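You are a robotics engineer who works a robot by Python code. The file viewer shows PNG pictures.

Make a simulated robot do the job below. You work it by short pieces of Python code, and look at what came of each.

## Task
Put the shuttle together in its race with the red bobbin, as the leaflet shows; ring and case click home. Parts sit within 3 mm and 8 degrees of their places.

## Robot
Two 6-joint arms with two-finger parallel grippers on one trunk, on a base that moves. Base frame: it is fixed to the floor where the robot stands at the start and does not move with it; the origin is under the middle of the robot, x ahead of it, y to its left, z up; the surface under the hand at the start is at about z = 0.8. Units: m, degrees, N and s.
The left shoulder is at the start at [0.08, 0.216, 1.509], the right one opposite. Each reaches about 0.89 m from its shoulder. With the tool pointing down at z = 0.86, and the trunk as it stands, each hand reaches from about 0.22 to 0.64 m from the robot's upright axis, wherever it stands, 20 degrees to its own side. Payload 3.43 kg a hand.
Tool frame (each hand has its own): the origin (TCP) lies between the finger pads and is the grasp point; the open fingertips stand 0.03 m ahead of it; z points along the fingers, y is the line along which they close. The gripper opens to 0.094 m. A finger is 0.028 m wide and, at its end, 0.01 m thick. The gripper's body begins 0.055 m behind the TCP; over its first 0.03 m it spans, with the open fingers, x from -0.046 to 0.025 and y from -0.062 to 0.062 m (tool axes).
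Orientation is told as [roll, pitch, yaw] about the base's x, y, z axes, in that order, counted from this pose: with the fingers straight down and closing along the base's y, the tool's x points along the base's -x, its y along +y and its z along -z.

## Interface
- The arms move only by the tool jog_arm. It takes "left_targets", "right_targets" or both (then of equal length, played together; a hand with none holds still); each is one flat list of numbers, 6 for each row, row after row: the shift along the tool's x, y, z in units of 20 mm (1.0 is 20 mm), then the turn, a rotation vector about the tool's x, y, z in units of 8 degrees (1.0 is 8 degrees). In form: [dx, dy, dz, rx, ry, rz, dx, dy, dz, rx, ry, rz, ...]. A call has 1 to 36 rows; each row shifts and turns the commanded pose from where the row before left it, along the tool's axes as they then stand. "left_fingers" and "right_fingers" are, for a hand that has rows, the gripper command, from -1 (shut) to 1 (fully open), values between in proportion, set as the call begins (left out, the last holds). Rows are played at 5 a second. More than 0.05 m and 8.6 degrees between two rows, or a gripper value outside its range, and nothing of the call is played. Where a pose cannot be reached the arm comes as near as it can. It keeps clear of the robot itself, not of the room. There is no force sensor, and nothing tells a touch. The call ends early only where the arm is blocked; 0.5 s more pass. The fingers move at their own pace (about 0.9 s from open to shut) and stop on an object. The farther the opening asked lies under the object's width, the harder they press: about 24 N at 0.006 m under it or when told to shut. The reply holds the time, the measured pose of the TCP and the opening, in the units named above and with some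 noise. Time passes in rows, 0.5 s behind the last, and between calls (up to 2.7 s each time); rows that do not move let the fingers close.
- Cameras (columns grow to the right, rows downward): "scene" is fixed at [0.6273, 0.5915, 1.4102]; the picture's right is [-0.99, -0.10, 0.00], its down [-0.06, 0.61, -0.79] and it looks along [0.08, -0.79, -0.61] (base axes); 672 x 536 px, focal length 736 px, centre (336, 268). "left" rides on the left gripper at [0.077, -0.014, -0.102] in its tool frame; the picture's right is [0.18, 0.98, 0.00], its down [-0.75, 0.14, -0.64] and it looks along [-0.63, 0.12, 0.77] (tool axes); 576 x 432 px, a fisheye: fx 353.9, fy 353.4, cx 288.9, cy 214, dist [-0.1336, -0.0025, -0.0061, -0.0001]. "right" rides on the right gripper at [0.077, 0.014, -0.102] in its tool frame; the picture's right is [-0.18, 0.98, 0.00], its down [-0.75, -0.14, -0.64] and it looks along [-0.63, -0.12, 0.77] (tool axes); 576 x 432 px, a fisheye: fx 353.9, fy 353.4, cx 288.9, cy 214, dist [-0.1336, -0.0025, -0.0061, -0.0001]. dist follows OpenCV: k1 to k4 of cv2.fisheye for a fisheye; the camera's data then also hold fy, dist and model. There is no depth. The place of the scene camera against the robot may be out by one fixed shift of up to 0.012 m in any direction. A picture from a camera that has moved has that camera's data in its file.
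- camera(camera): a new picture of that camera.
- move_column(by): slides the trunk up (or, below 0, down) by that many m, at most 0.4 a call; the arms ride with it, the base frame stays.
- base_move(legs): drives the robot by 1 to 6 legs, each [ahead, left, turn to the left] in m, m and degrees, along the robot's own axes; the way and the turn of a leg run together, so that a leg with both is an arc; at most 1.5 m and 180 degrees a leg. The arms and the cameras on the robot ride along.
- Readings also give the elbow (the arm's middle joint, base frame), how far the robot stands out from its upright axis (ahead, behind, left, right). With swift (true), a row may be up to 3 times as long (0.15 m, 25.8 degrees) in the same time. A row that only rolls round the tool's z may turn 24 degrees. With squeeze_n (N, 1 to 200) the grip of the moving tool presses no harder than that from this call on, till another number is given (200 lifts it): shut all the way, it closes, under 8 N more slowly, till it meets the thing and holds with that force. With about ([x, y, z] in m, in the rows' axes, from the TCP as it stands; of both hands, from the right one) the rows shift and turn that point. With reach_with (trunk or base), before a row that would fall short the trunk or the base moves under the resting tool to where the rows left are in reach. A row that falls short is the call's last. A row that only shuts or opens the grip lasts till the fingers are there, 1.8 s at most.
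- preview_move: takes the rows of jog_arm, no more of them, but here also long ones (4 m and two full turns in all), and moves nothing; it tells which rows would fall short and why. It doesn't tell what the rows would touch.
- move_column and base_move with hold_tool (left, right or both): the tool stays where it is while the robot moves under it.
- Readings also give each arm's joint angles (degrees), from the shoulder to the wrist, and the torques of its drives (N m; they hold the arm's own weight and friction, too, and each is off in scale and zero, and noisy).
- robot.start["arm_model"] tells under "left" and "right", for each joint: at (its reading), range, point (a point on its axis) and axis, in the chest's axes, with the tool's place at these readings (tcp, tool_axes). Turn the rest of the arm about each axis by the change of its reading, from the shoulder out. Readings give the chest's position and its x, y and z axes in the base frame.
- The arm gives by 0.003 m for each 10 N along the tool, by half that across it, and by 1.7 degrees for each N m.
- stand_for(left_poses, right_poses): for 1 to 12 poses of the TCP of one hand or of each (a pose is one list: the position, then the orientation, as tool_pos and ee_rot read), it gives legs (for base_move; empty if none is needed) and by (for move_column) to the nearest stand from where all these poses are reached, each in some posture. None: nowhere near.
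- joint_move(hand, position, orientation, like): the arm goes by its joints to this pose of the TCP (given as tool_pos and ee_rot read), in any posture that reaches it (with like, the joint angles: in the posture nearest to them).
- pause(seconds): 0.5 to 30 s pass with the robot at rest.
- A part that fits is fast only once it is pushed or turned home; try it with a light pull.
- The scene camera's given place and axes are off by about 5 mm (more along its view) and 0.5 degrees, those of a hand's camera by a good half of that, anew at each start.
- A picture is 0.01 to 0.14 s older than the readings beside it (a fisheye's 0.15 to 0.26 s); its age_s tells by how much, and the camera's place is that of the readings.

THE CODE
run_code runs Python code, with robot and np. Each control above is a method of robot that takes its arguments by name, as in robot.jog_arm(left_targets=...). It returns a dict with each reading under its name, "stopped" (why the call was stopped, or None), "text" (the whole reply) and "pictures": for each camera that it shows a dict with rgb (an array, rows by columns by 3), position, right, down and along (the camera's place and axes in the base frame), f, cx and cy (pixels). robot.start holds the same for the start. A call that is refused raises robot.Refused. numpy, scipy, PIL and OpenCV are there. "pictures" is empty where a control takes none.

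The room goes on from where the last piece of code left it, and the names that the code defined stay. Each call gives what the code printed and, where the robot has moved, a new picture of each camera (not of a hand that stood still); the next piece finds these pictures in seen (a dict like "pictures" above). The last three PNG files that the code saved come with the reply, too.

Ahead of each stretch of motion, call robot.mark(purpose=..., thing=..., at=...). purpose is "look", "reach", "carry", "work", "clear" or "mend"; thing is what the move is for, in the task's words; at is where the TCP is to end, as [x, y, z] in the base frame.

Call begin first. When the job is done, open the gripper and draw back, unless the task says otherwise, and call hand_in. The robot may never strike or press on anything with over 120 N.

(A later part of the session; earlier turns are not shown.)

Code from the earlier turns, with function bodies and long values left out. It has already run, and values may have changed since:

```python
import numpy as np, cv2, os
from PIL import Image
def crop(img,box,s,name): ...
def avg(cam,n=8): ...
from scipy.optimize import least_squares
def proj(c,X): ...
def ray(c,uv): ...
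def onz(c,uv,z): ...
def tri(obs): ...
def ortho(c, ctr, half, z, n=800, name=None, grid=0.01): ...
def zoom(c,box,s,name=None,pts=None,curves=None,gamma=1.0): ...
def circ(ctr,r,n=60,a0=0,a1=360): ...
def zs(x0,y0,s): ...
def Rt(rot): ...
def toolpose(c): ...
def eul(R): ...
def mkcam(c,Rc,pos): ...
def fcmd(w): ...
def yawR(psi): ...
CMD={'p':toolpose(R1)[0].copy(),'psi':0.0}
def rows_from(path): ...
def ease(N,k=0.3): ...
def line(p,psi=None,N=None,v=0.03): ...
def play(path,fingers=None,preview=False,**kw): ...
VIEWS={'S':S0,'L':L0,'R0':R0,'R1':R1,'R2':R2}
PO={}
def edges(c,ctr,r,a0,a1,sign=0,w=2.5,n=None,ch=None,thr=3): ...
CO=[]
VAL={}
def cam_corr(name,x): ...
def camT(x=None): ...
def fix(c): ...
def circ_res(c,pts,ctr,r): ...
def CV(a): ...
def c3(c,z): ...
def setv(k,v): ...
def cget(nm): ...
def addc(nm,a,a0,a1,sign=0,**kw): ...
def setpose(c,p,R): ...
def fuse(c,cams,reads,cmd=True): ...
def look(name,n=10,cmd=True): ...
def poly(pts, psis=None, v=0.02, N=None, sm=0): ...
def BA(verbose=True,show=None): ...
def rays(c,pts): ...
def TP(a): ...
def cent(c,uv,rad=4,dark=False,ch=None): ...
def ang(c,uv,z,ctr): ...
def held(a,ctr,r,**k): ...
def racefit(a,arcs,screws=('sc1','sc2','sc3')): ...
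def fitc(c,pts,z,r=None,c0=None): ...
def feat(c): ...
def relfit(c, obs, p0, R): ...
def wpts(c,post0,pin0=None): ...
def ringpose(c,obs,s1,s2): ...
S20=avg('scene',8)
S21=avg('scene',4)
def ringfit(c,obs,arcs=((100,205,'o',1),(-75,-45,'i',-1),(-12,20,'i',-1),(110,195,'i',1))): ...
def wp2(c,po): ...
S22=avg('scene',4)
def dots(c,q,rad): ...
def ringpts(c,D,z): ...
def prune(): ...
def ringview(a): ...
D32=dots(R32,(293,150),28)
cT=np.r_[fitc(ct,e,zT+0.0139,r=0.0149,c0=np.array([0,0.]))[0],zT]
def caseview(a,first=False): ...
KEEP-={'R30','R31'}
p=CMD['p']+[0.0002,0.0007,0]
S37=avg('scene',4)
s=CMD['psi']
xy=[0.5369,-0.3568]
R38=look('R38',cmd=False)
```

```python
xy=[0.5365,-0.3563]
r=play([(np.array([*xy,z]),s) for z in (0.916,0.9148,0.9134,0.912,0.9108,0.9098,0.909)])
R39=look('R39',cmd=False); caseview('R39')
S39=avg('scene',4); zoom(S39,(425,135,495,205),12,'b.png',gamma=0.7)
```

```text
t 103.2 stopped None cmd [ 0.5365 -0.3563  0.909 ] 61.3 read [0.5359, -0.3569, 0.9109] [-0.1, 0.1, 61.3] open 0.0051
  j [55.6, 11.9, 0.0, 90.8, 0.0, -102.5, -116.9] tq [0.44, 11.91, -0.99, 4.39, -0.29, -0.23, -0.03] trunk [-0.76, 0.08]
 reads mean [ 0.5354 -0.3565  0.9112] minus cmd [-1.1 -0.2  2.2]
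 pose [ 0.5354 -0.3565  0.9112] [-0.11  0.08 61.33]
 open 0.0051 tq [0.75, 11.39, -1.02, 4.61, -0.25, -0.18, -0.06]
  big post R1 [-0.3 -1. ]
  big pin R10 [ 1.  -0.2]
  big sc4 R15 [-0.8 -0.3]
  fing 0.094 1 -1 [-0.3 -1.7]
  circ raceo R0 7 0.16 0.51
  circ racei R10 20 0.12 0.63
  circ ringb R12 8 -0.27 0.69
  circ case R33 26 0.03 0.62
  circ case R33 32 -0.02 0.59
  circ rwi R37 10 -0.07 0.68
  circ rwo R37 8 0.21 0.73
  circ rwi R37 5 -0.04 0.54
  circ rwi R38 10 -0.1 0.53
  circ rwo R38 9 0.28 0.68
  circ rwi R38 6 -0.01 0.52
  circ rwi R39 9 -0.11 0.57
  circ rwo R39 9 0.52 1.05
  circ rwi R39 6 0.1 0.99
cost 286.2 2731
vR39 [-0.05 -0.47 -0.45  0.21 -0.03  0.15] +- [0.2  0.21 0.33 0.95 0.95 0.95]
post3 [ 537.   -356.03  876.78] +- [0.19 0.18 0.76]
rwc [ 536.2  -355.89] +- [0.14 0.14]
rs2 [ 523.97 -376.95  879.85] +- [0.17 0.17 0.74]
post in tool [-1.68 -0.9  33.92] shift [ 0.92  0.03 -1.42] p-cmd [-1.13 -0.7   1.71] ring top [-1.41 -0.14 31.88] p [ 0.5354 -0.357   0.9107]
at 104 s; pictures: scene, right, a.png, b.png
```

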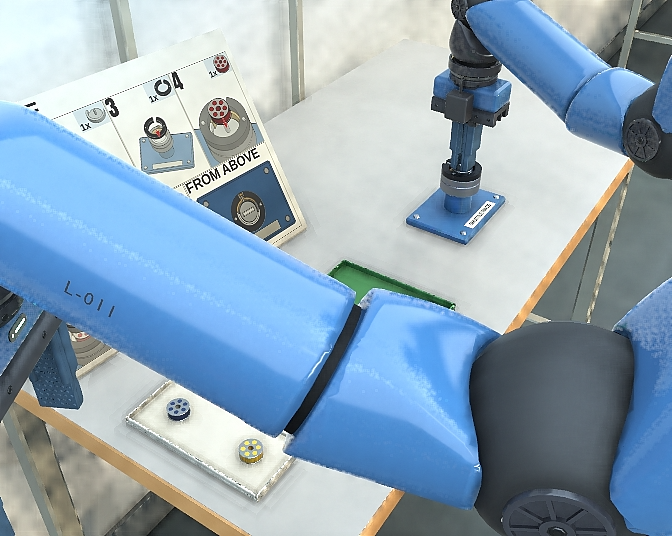

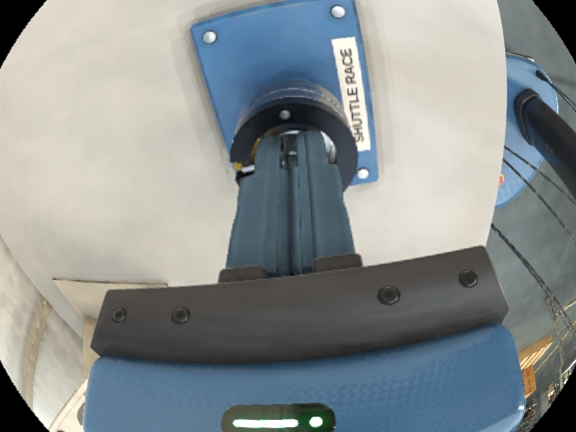

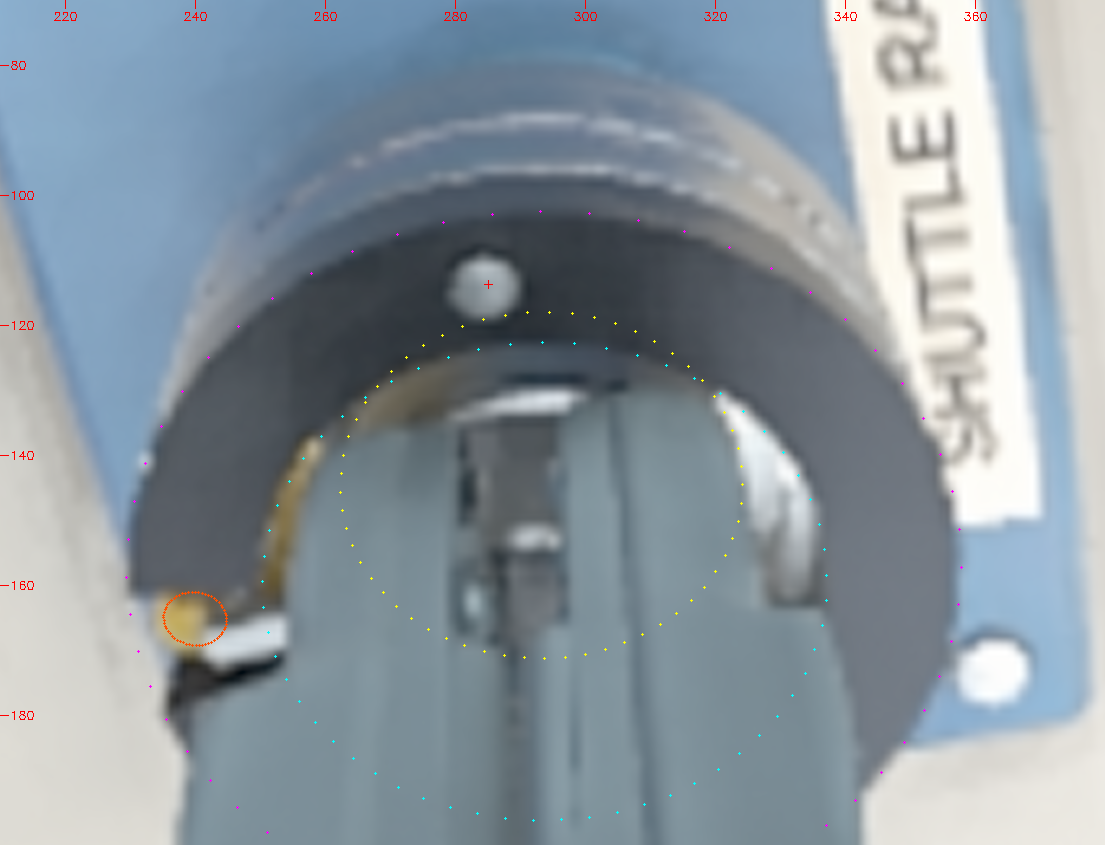

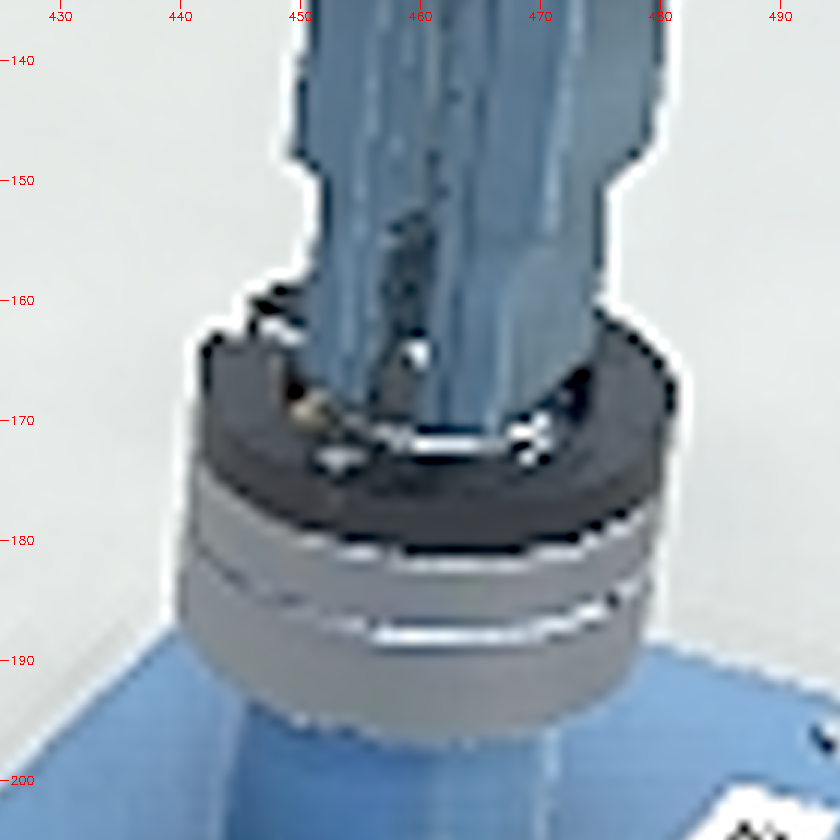

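```python
robot.mark(purpose='work',thing='bobbin case',at=[0.536,-0.357,0.910])
r=play([(np.array([*xy,z]),s) for z in (0.907,0.9045,0.902,0.8995,0.8975,0.8965)])
R40=look('R40',cmd=False)
def quick(c,ref='R39'):
    cc=CV(ref); o=[(VAL['rs2'],cent(c,cent(c,proj(cc,VAL['rs2']),8),7))]+[(VAL[k],cent(c,cent(c,proj(cc,VAL[k]),9),7)) for k in ('sc1','sc2','sc4')]
    p,e=relfit(c,o,c['tp'],c['tR']); print('hand',p.round(4),e,'stud',np.round(o[0][1],2),'bar glint',np.round(cent(c,(291.5,152.5),4),2),'tip',np.round(cent(c,(248,168),6,ch=[0,0,1]),2))
for c in (R38,R39,R40): quick(c)
Image.fromarray(np.hstack([zoom(c,(225,95,365,200),4.3,gamma=0.6) for c in (R39,R40)])).save('a.png')
S40=avg('scene',4); Image.fromarray(np.hstack([zoom(c,(435,145,490,200),10,gamma=0.6) for c in (S39,S40)])).save('b.png')
```

```text
t 104.9 stopped None cmd [ 0.5365 -0.3563  0.8965] 61.3 read [0.5354, -0.3567, 0.9101] [-0.4, 0.4, 61.2] open 0.0051
  j [55.4, 12.2, 0.0, 89.8, -0.2, -101.8, -116.7] tq [1.0, 2.31, -1.12, -2.47, 0.18, 0.88, -0.1] trunk [-0.76, 0.08]
 reads mean [ 0.5348 -0.3569  0.9099] minus cmd [-1.7 -0.6 13.4]
 pose [ 0.5348 -0.3569  0.9099] [-0.37  0.46 61.23]
 open 0.0051 tq [-0.18, 2.92, -0.63, -2.4, 0.26, 0.66, -0.12]
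hand [ 0.5366 -0.3576  0.9164] [-0.1  0.1 -0.3  0.5  0.5 -0.1 -0.1 -0.5] stud [288.35 107.75] bar glint [291.97 152.6 ] tip [248.37 168.35]
hand [ 0.5354 -0.3569  0.9106] [-0.  -0.  -0.2  0.6  0.6 -0.2 -0.2 -0.3] stud [285.04 113.62] bar glint [292.25 152.59] tip [248.3  168.34]
hand [ 0.5354 -0.3566  0.9101] [-0.3  0.1 -0.2  0.4  0.6 -0.1  0.1 -0.4] stud [285.24 113.83] bar glint [291.96 153.02] tip [248.71 168.73]
at 105 s; pictures: scene, a.png, b.png
```

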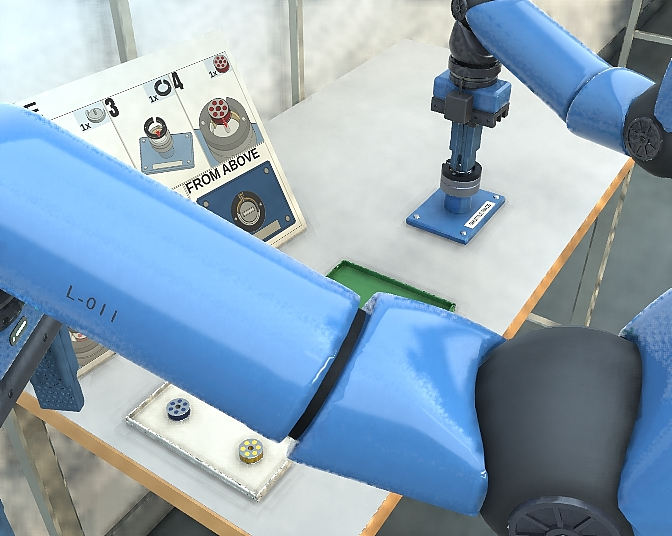

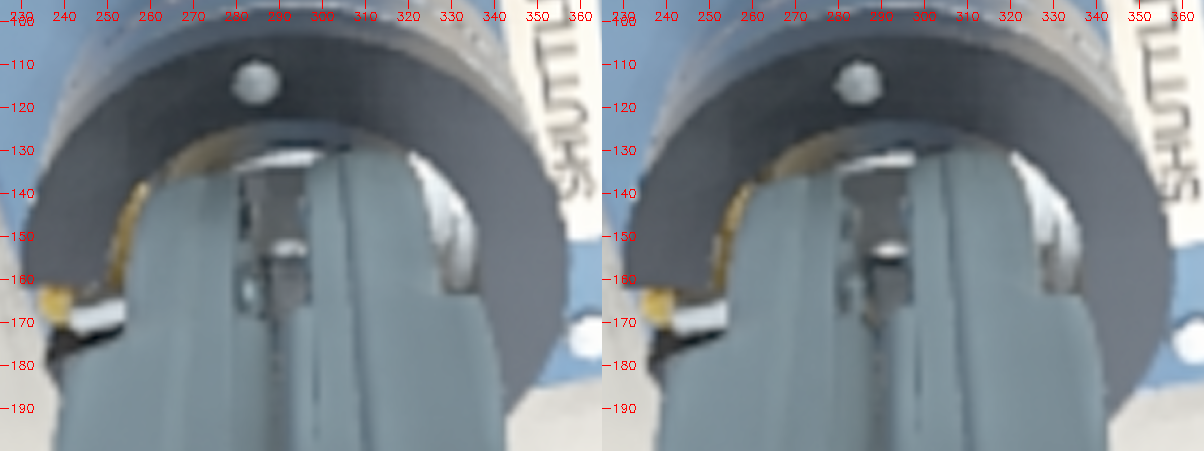

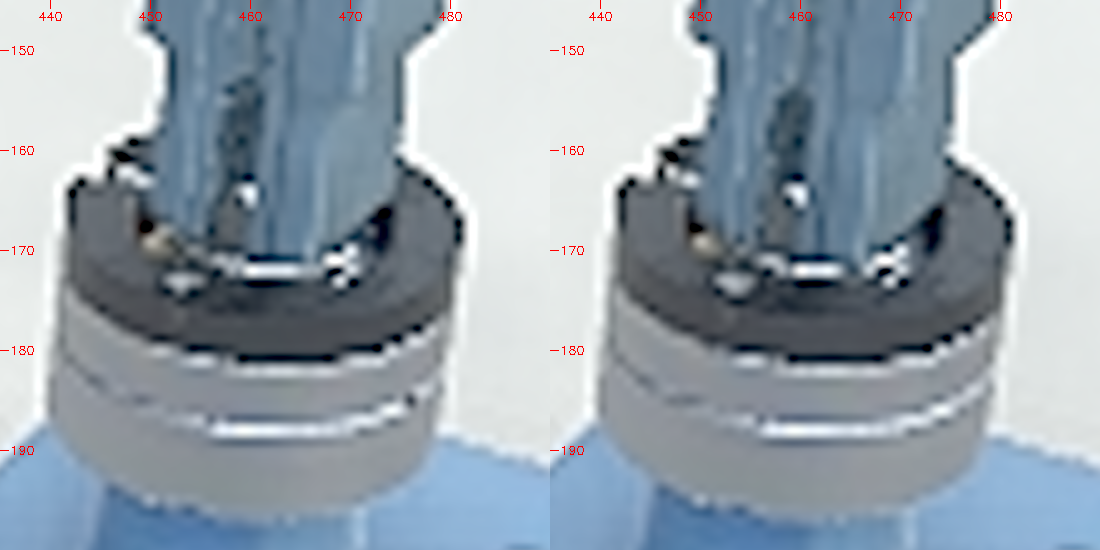

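```python
r=play([(np.array([*xy,z]),s) for z in (0.899,0.903,0.907,0.9098,0.9113,0.9122)])
R41=look('R41',cmd=False)
for c in (R40,R41): quick(c)
Image.fromarray(np.hstack([zoom(c,(225,95,365,200),4.3,gamma=0.6) for c in (R40,R41)])).save('a.png')
```

```text
t 106.8 stopped None cmd [ 0.5365 -0.3563  0.9122] 61.3 read [0.5356, -0.3565, 0.9112] [0.1, 0.1, 61.3] open 0.0051
  j [55.5, 12.0, 0.0, 90.9, -0.1, -102.8, -116.7] tq [-0.2, 15.46, -0.91, 6.92, 0.21, -0.06, -0.02] trunk [-0.76, 0.08]
 reads mean [ 0.5362 -0.3567  0.911 ] minus cmd [-0.3 -0.4 -1.2]
 pose [ 0.5362 -0.3567  0.911 ] [5.000e-02 7.000e-02 6.129e+01]
 open 0.0051 tq [0.18, 15.45, -1.05, 7.09, 0.13, 0.02, -0.03]
hand [ 0.5354 -0.3566  0.9101] [-0.3  0.1 -0.2  0.4  0.6 -0.1  0.1 -0.4] stud [285.24 113.83] bar glint [291.96 153.02] tip [248.71 168.73]
hand [ 0.5363 -0.357   0.9107] [-0.3 -0.  -0.2  0.6  0.7 -0.2 -0.1 -0.3] stud [286.9  112.47] bar glint [291.97 153.09] tip [248.74 168.72]
at 107 s; pictures: scene, left, a.png
```

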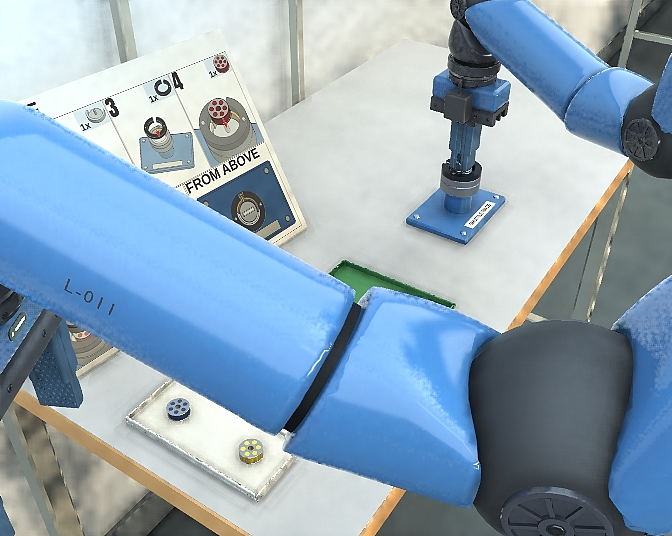

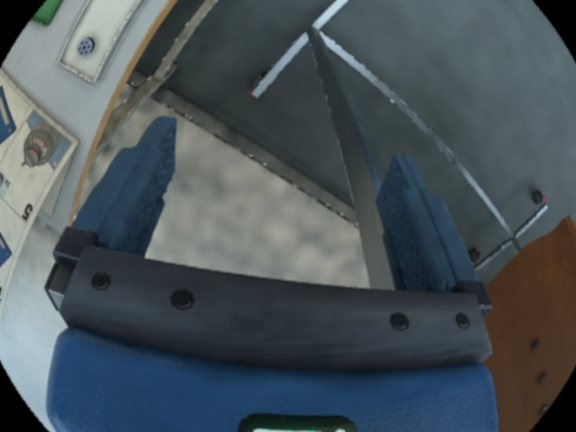

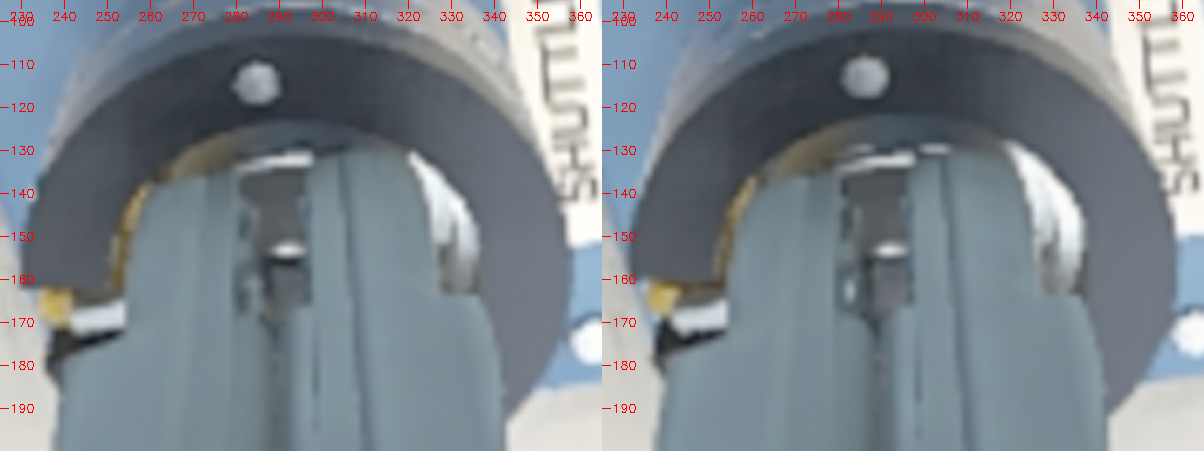

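```python
r=play([(np.array([*xy,z]),s) for z in (0.9128,0.9132)])
R42=look('R42',cmd=False)
for c in (R41,R42): quick(c)
```

```text
t 107.8 stopped None cmd [ 0.5365 -0.3563  0.9132] 61.3 read [0.5371, -0.358, 0.9127] [0.0, 0.2, 61.3] open 0.0051
  j [55.4, 11.9, 0.0, 91.2, -0.1, -102.9, -116.6] tq [0.16, 13.15, -0.96, 5.69, 0.18, -0.35, -0.05] trunk [-0.76, 0.08]
 reads mean [ 0.5368 -0.3572  0.912 ] minus cmd [ 0.3 -0.9 -1.2]
 pose [ 0.5368 -0.3572  0.912 ] [-0.07  0.1  61.3 ]
 open 0.0051 tq [-0.18, 12.64, -0.9, 5.81, 0.14, -0.36, -0.02]
hand [ 0.5363 -0.357   0.9107] [-0.3 -0.  -0.2  0.6  0.7 -0.2 -0.1 -0.3] stud [286.9  112.47] bar glint [291.97 153.09] tip [248.74 168.72]
hand [ 0.5364 -0.3567  0.9118] [-0.5 -0.8  0.1  0.8  0.7  0.6  0.   0. ] stud [287.1 111.7] bar glint [291.91 153.1 ] tip [248.51 168.78]
at 108 s; pictures: scene
```

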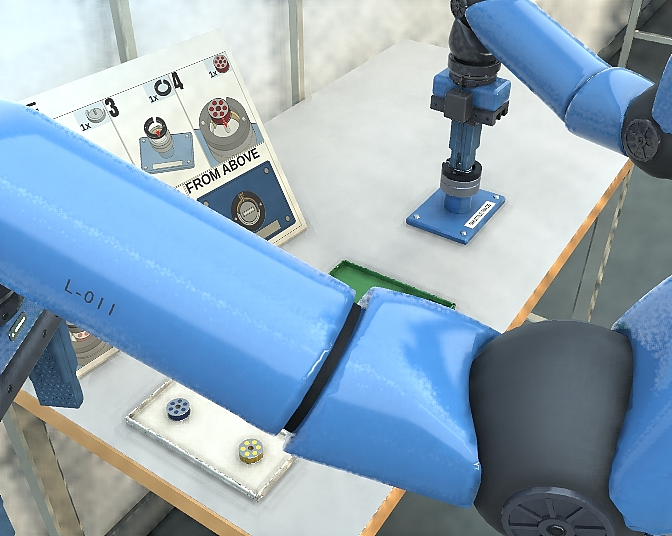

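```python
S42=avg('scene',6)
Image.fromarray(np.hstack([zoom(c,(215,80,375,200),3.9,gamma=0.6) for c in (R41,R42)])).save('a.png')
Image.fromarray(np.hstack([zoom(c,(435,145,490,200),10,gamma=0.6) for c in (S39,S42)])).save('b.png')
def hand_s(c,ref='R39'):
    cc=CV(ref); o=[(VAL[k],cent(c,cent(c,proj(cc,VAL[k]),9),7)) for k in ('sc1','sc2','sc4')]
    p,e=relfit(c,o,c['tp'],c['tR']); c2=fix(setpose(c,p,c['tR']))
    st=cent(c,cent(c,proj(cc,VAL['rs2']),8),7)
    z=VAL['rwz'][0]
    e1=edges(c2,c3(VAL['rwc'],z),0.0289,150,195,1,w=3); e2=edges(c2,c3(VAL['rwc'],z),0.0289,-80,-45,1,w=3)
    rr=[np.mean([np.linalg.norm(onz(c2,q,z)[:2]-VAL['rwc']) for q in e]) for e in (e1,e2)]
    print('hand',p.round(4),'stud obs-pred',(np.array(st)-proj(c2,VAL['rs2'])).round(2),'radii',np.round(rr,5),[np.round(b,2) for a,b in o])
for c in (R38,R39,R40,R41,R42): hand_s(c)
for nm,c in (('39',S39),('40',S40),('42',S42)):
    g=c['rgb'].mean(2); print(nm,'col460',g[172:186,460].round(0),'col478',g[158:168,478].round(0),np.round(cent(c,(453,173),3),2))
```

```text
hand [ 0.5366 -0.3576  0.9163] stud obs-pred [ 0.11 -0.27] radii [0.02914 0.02872] [array([339.95,   8.97]), array([363.42, 168.52]), array([214.69,  33.91])]
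hand [ 0.5354 -0.3569  0.9106] stud obs-pred [0.06 0.04] radii [0.02917 0.02877] [array([339.08,  10.01]), array([362.94, 173.5 ]), array([210.88,  35.97])]
hand [ 0.5354 -0.3566  0.91  ] stud obs-pred [ 0.58 -0.14] radii [0.02922 0.02867] [array([339.57,  10.67]), array([363.84, 174.61]), array([211.06,  36.63])]
hand [ 0.5363 -0.3569  0.9107] stud obs-pred [0.49 0.03] radii [0.02907 0.02881] [array([339.74,   9.34]), array([363.59, 172.72]), array([211.43,  35.26])]
hand [ 0.5364 -0.3565  0.9122] stud obs-pred [0.91 1.64] radii [0.02897 0.02849] [array([339.47,   8.63]), array([363.5 , 170.96]), array([211.95,  34.18])]
39 col460 [253.  15.  23.  19.  19.  34.  34.  35.  33.  13. 174.  94.  98.  99.] col478 [225. 225. 225. 238. 245.  16.  44.  71.  70.  68.] [453.19 173.1 ]
40 col460 [255.  16.  15.  20.  17.  39.  39.  37.  36.  15. 174.  96. 101. 101.] col478 [225. 223. 222. 233. 240.  19.  46.  72.  71.  70.] [453.32 173.25]
42 col460 [ 30.  32.  24.  22.  37.  38.  37.  36.  37.   8. 173.  95. 100. 100.] col478 [226. 224. 238. 247.  21.  50.  72.  72.  69.  68.] [453.73 172.16]
at 108 s; pictures: a.png, b.png
```

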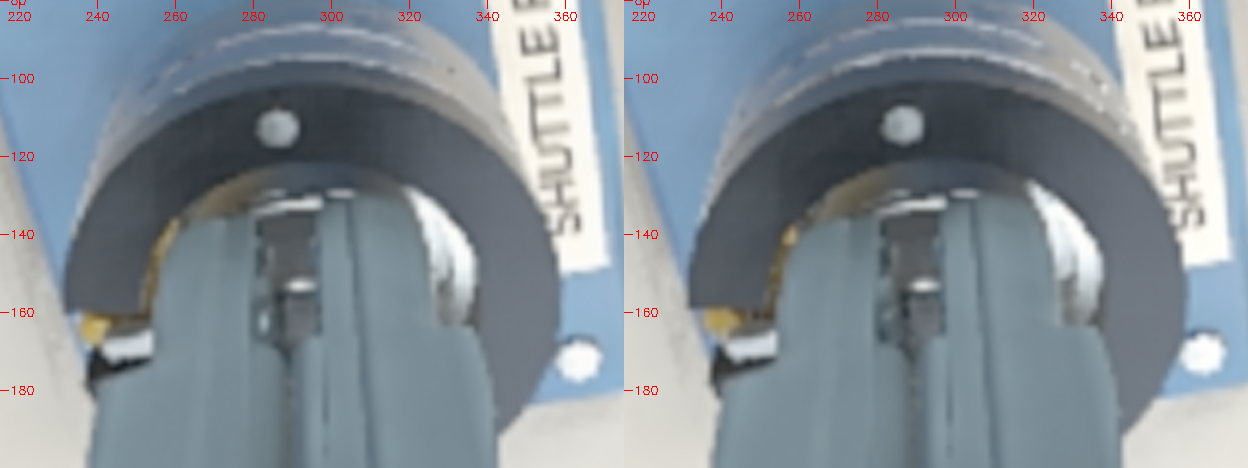

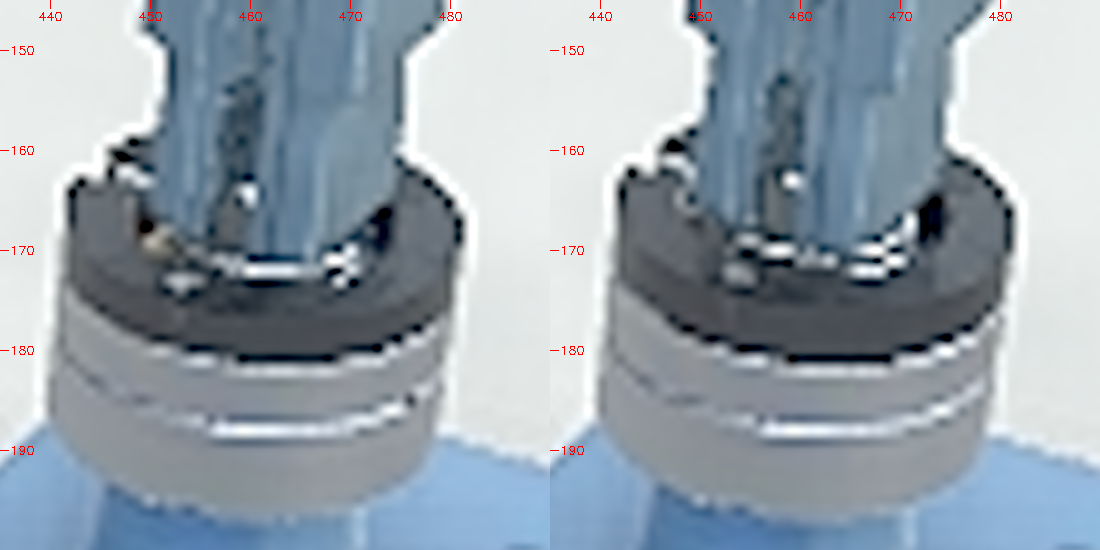

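```python
robot.mark(purpose='mend',thing='ring',at=[0.536,-0.356,0.917])
r=play([(np.array([*xy,z]),s) for z in (0.9132,0.9136,0.9141,0.9143,0.9143)],fingers=fcmd(0.040))
R43=look('R43'); S43=avg('scene',6)
hand_s(R43)
for nm,c in (('43',S43),):
    g=c['rgb'].mean(2); print(nm,'col460',g[172:186,460].round(0),'col478',g[158:168,478].round(0))
zoom(R43,(215,80,375,220),7,'a.png',gamma=0.6)
Image.fromarray(np.hstack([zoom(c,(435,145,490,200),10,gamma=0.6) for c in (S39,S43)])).save('b.png')
```

```text
t 110.1 stopped None cmd [ 0.5365 -0.3563  0.9143] 61.3 read [0.5362, -0.3578, 0.915] [0.0, 0.1, 61.3] open 0.0398
  j [55.4, 11.8, 0.0, 91.6, -0.1, -103.3, -116.7] tq [0.59, 13.97, -1.07, 5.88, -0.12, -0.26, -0.08] trunk [-0.76, 0.08]
 reads mean [ 0.5356 -0.3568  0.9149] minus cmd [-0.9 -0.5  0.6]
 pose [ 0.5359 -0.3566  0.9147] [-3.000e-02  1.100e-01  6.126e+01]
 open 0.0398 tq [0.68, 12.82, -1.05, 6.09, -0.08, -0.18, -0.04]
hand [ 0.5391 -0.3561  0.9243] stud obs-pred [-4.4  13.06] radii [0.0288  0.02884] [array([337.43,   8.27]), array([374.77, 151.12]), array([211.36,  33.54])]
43 col460 [250.  25.  55.  67.  48.  31.  35.  35.  36.   2. 173.  95. 100. 100.] col478 [ 90.  93.  99. 104. 110. 116. 120. 128. 139. 147.]
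at 111 s; pictures: scene, right, a.png, b.png
```

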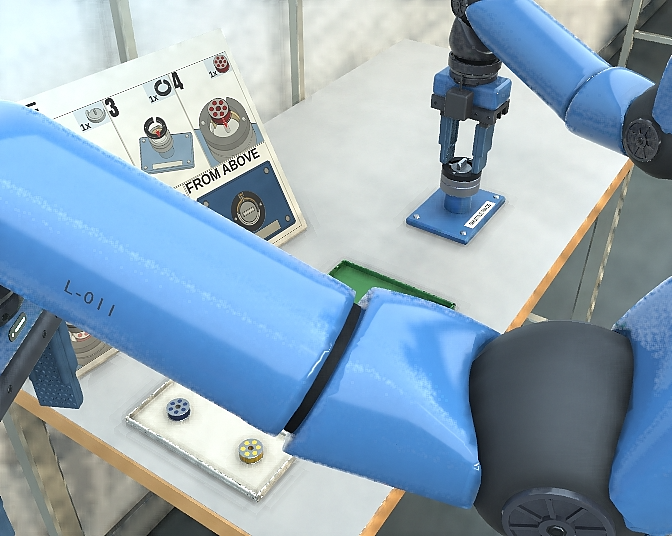

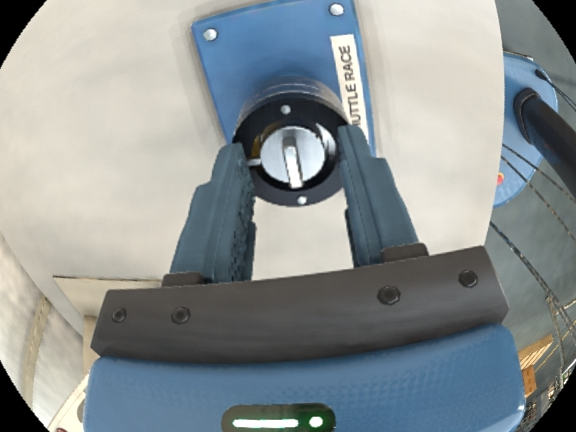

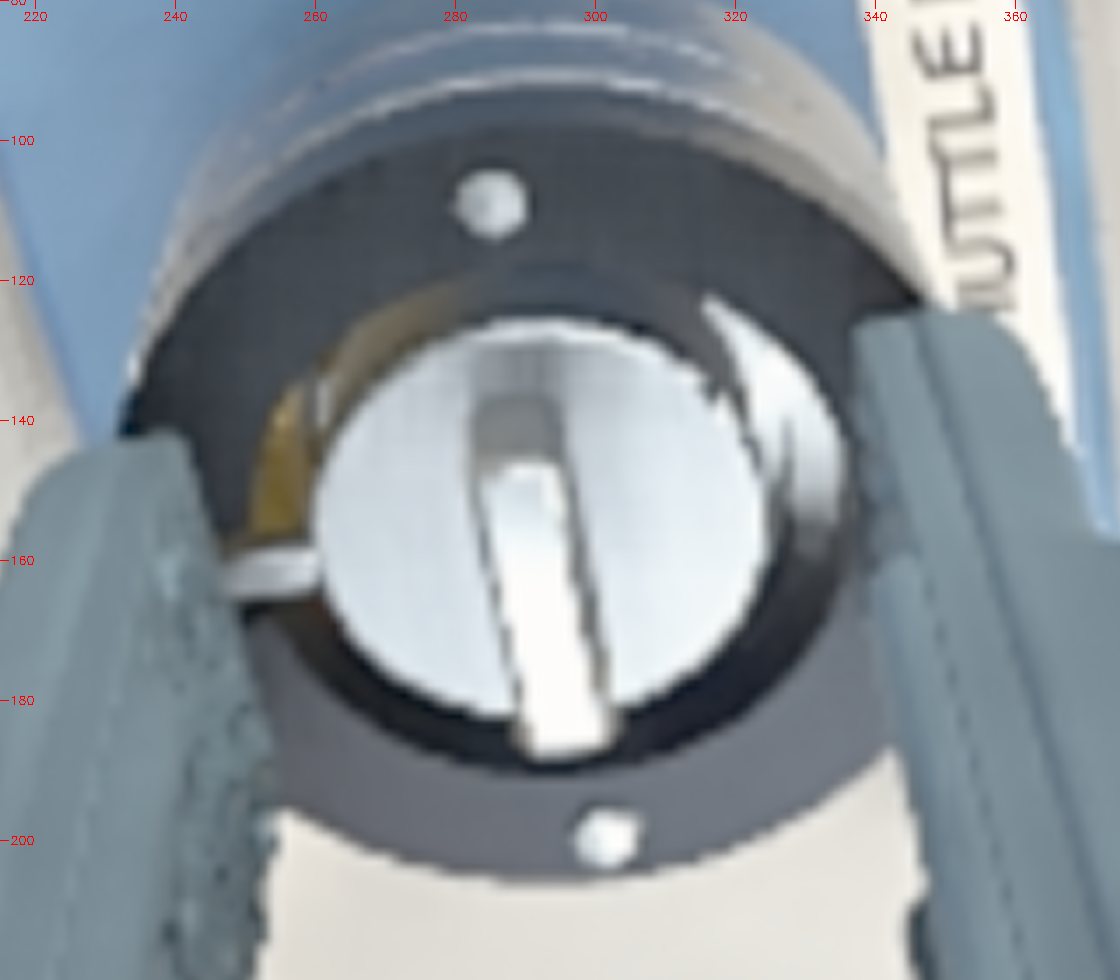

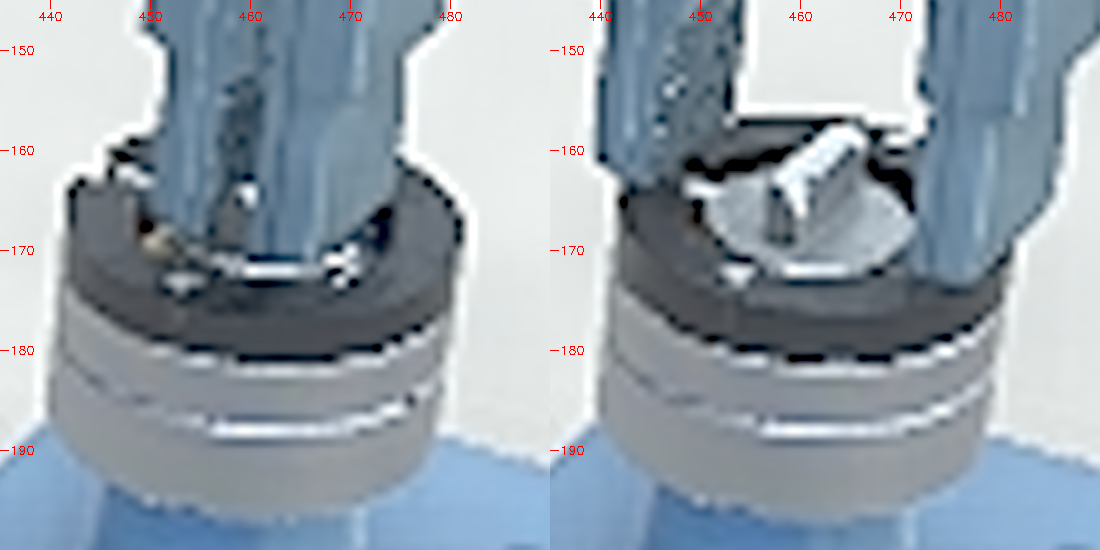

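```python
def handfit(c,keys,bias=None):
    cc=fix(c); o=[(VAL[k],cent(c,cent(c,proj(cc,VAL[k]),9),7)) for k in keys]; R=c['tR']; p0=c['tp']
    cam=lambda p:fix(setpose(c,p,R))
    s=least_squares(lambda p:np.concatenate([(proj(cam(p),X)-uv)/0.4 for X,uv in o]+[(p-p0)/[0.0008,0.0008,0.0005]]),p0,x_scale=0.001)
    print('hand',s.x.round(4),s.fun.round(1)); return cam(s.x)
def circfit(cc,items,z0,c0):
    E=[(edges(cc,c3(c0,z0),r,a,b,sg,w=3,ch=ch),r) for r,a,b,sg,ch in items]
    def f(v): return np.concatenate([np.linalg.norm(np.array([onz(cc,q,v[0])[:2] for q in pts])-v[1:],axis=1)-r for pts,r in E if len(pts)])
    s=least_squares(f,np.r_[z0,c0[:2]],x_scale=0.001,loss='soft_l1',f_scale=0.0002); return s.x
c43=handfit(R43,('sc1','sc4'))
x=circfit(c43,[(0.02896,35,90,1,None),(0.02896,215,265,1,[-1,0,2]),(0.0194,25,100,1,None),(0.0194,165,200,-1,None),(0.0194,-75,-50,-1,None)],VAL['rwz'][0]+0.001,VAL['rwc'])
print('ring dz,dx,dy',((x-np.r_[VAL['rwz'],VAL['rwc']])*1000).round(2))
for k,uv in (('rs2',(285,109)),('rs1',(301.8,199.5))):
    q1=cent(R43,uv,7); qs=cent(S43,proj(CV('S'),VAL[k]+[0,0,0.001]),2); print(k,[(onz(c43,q1,VAL[k][2]+dz)-VAL[k]).round(4)[:2]*1000 for dz in (0,0.0013)])
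x=circfit(c43,[(0.01486,-20,35,-1,None),(0.01486,90,200,-1,None),(0.01486,215,310,-1,None)],0.8782,VAL['post3']); print('case z,x,y',x.round(4),VAL['racec'])
print(cent(S39,(462,172),3),cent(S40,(462,172),3),cent(S42,(462,171),3),cent(S43,(462,172),3))
print(cent(S39,(453,173),3),cent(S42,(453,172),3),cent(S43,(453,172),3))
```

```text
hand [ 0.536  -0.356   0.9146] [-0.2  0.7  0.3 -0.5  0.1  0.8 -0.2]
ring dz,dx,dy [ 1.21 -0.26  0.16]
rs2 [array([-0.1,  0.8]), array([-0.4,  0.4])]
rs1 [array([0.6, 1.7]), array([0. , 0.9])]
case z,x,y [ 0.8782  0.537  -0.3557] [ 0.53613609 -0.35561992]
(np.float64(462.13439370971776), np.float64(171.99999999999997)) (np.float64(461.57691628733903), np.float64(172.0)) (np.float64(461.941741617018), np.float64(170.71155094714328)) (np.float64(461.31954572712533), np.float64(171.94656222931303))
(np.float64(453.1917325502597), np.float64(173.10409500145212)) (np.float64(453.7340644018616), np.float64(172.16465999660846)) (np.float64(454.20057622045664), np.float64(171.2517941579307))
at 111 s; pictures: none, as the robot has not moved
```

```python
robot.mark(purpose='mend',thing='ring',at=[0.536,-0.356,0.910])
xy=[0.5361,-0.3553]; P=np.array([*xy,0.9162])
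path=[(P,54.0),(P,37.0),(P,15.0),(P,-7.0),(P,-22.0),(P+[0,0,-0.0003],-27.5),(P+[0,0,-0.001],-28.5)]
path+=[(np.array([*xy,z]),-28.5) for z in (0.9135,0.911,0.908,0.905,0.902,0.899,0.8965,0.8945,0.8935)]
r=play(path)
R44=look('R44',cmd=False); S44=avg('scene',6)
c44=handfit(R44,('sc1','sc2','sc3'))
ARC=[(0.02896,-75,-42,1,None),(0.02896,-15,20,1,None),(0.0194,110,195,-1,[0,0,1]),(0.02896,110,195,1,[-1,0,2])]
zoom(c44,(215,80,375,220),7,'a.png',gamma=0.6,curves=[circ(*cget('rwo')),circ(*cget('rwi'))])
g=S44['rgb'].mean(2); print('col466',g[168:184,466].round(0),'col478',g[158:168,478].round(0))
Image.fromarray(np.hstack([zoom(c,(435,145,490,200),10,gamma=0.6) for c in (S21,S44)])).save('b.png')
```

```text
t 113.9 stopped None cmd [ 0.5361 -0.3553  0.8935] -28.5 read [0.537, -0.3554, 0.9104] [-0.1, -0.3, -28.4] open 0.0397
  j [55.5, 12.2, 0.0, 89.8, 0.1, -101.9, -27.0] tq [0.83, 0.29, -1.06, -4.99, -0.35, 0.8, -0.08] trunk [-0.76, 0.08]
 reads mean [ 0.5365 -0.355   0.9108] minus cmd [ 0.4  0.3 17.3]
 pose [ 0.5365 -0.355   0.9108] [ -0.1   -0.28 -28.39]
 open 0.0397 tq [0.74, 0.21, -1.09, -4.47, -0.4, 0.74, -0.06]
hand [ 0.5362 -0.3545  0.9103] [-0.1 -0.2  0.1  1.3 -0.  -1.5 -0.4  0.6 -0.9]
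col466 [ 55.  52.  42.  30. 189.   3.  24.  35.  40.  34.  36.  35.  34.  12.
 169. 106.] col478 [ 87.  81.  64.  61. 142.   6.  25.  47.  48.  50.]
at 114 s; pictures: scene, right, left, a.png, b.png
```

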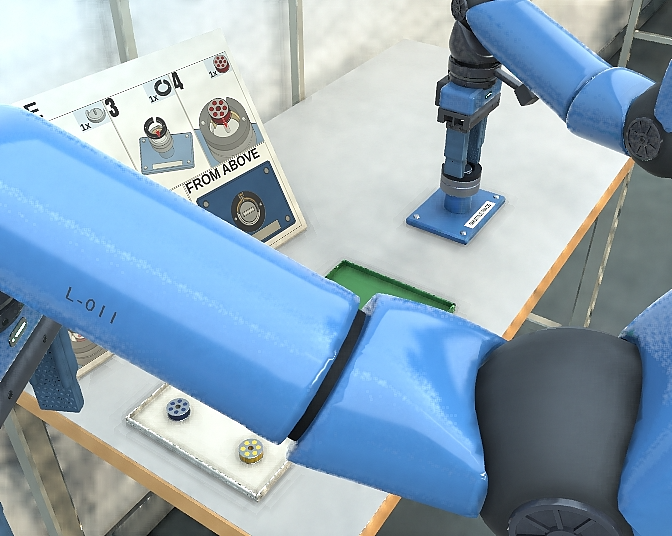

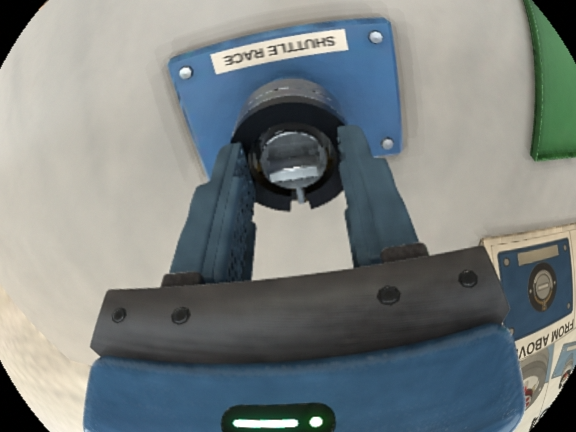

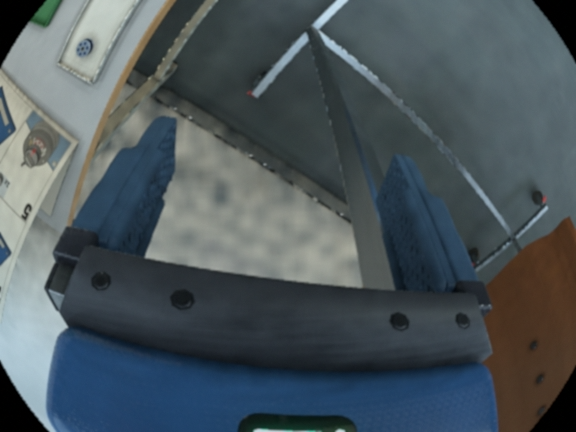

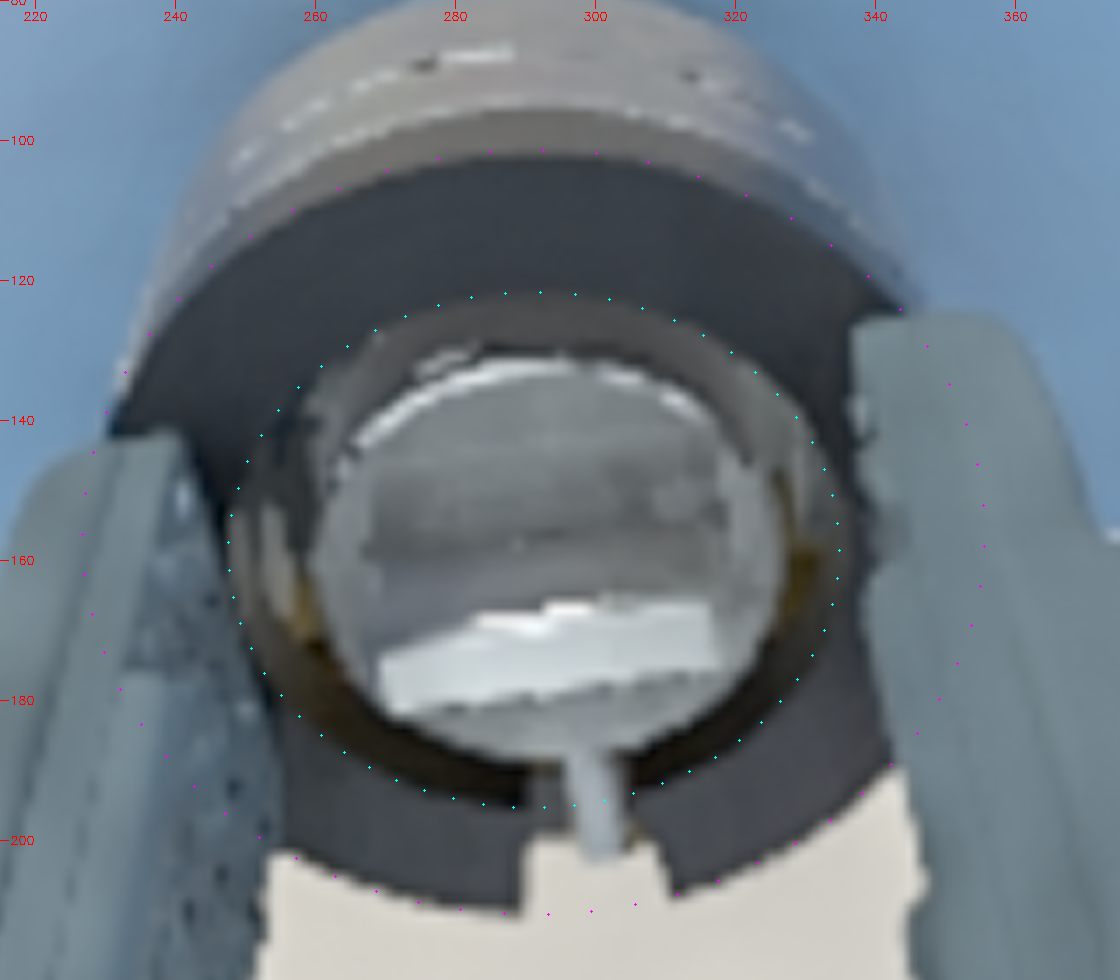

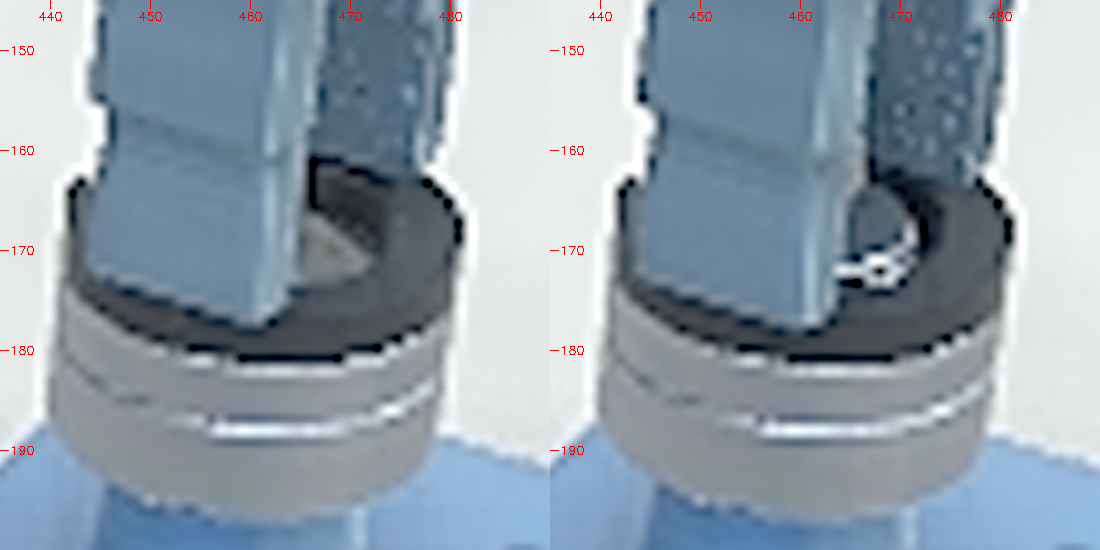

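```python
robot.mark(purpose='clear',thing='ring',at=[0.536,-0.355,0.916])
r=play([(np.array([*xy,z]),-28.5) for z in (0.897,0.903,0.909,0.9135,0.916)])
R45=look('R45'); S45=avg('scene',6)
c45=handfit(R45,('sc1','sc2','sc3'))
for nm,cc in (('pressed',c44),('free',c45)):
    x=circfit(cc,ARC,VAL['rwz'][0],VAL['rwc']); print(nm,'ring dz,dx,dy',((x-np.r_[VAL['rwz'],VAL['rwc']])*1000).round(2))
    x=circfit(cc,[(0.01486,-100,-42,-1,None),(0.01486,-12,40,-1,None),(0.01486,110,200,-1,None)],0.8782,VAL['post3']); print('  case z,x,y',x.round(4))
for nm,c in (('22 home',S22),('20 proud',S20),('44',S44),('45',S45)):
    g=c['rgb'].mean(2); print(nm,'col479',g[160:168,479].round(0),'col443',g[160:168,443].round(0))
print(cent(S22,(453,173),3),cent(S39,(453,173),3),cent(S42,(453,172),3),cent(S45,(453,173),3))
zoom(c45,(215,80,375,220),7,'a.png',gamma=0.6,curves=[circ(*cget('rwo')),circ(*cget('rwi'))])
Image.fromarray(np.hstack([zoom(c,(435,145,490,200),10,gamma=0.6) for c in (S22,S45)])).save('b.png')
```

```text
t 115.7 stopped None cmd [ 0.5361 -0.3553  0.916 ] -28.5 read [0.5351, -0.3558, 0.9164] [0.0, 0.0, -28.5] open 0.0401
  j [55.4, 11.8, 0.0, 92.0, 0.0, -103.7, -27.0] tq [0.55, 13.42, -0.78, 5.85, -0.08, -0.22, -0.08] trunk [-0.76, 0.08]
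 reads mean [ 0.5353 -0.3552  0.916 ] minus cmd [-0.8  0.1  0. ]
 pose [ 0.5356 -0.3552  0.916 ] [ -0.     0.05 -28.47]
 open 0.0401 tq [0.48, 13.29, -0.75, 5.66, -0.06, -0.21, -0.07]
hand [ 0.5359 -0.3553  0.9162] [-0.4  0.6  0.1  0.3  0.5 -0.7  0.4 -0.1  0.3]
pressed ring dz,dx,dy [-0.23  0.44  0.03]
  case z,x,y [ 0.8804  0.5361 -0.3548]
free ring dz,dx,dy [-0.44  0.43 -0.18]
  case z,x,y [ 0.8806  0.536  -0.3548]
22 home col479 [222. 222. 241. 252.  14.  38.  51.  56.] col443 [231. 238. 255.  13.  46.  56.  56.  56.]
20 proud col479 [34. 57. 32. 19. 23. 36. 42. 44.] col443 [91. 90. 90. 90. 89. 87. 73. 75.]
44 col479 [111. 156. 255. 255.  11.  32.  46.  50.] col443 [227. 232. 255.   9.  47.  61.  60.  59.]
45 col479 [232. 225. 247. 255.  12.  36.  49.  55.] col443 [223. 226. 255.   8.  47.  61.  60.  61.]
(np.float64(453.5414906850266), np.float64(171.73492102522562)) (np.float64(453.1917325502597), np.float64(173.10409500145212)) (np.float64(453.7340644018616), np.float64(172.16465999660846)) (np.float64(453.54577321544804), np.float64(172.08993274029072))
at 116 s; pictures: scene, right, left, a.png, b.png
```

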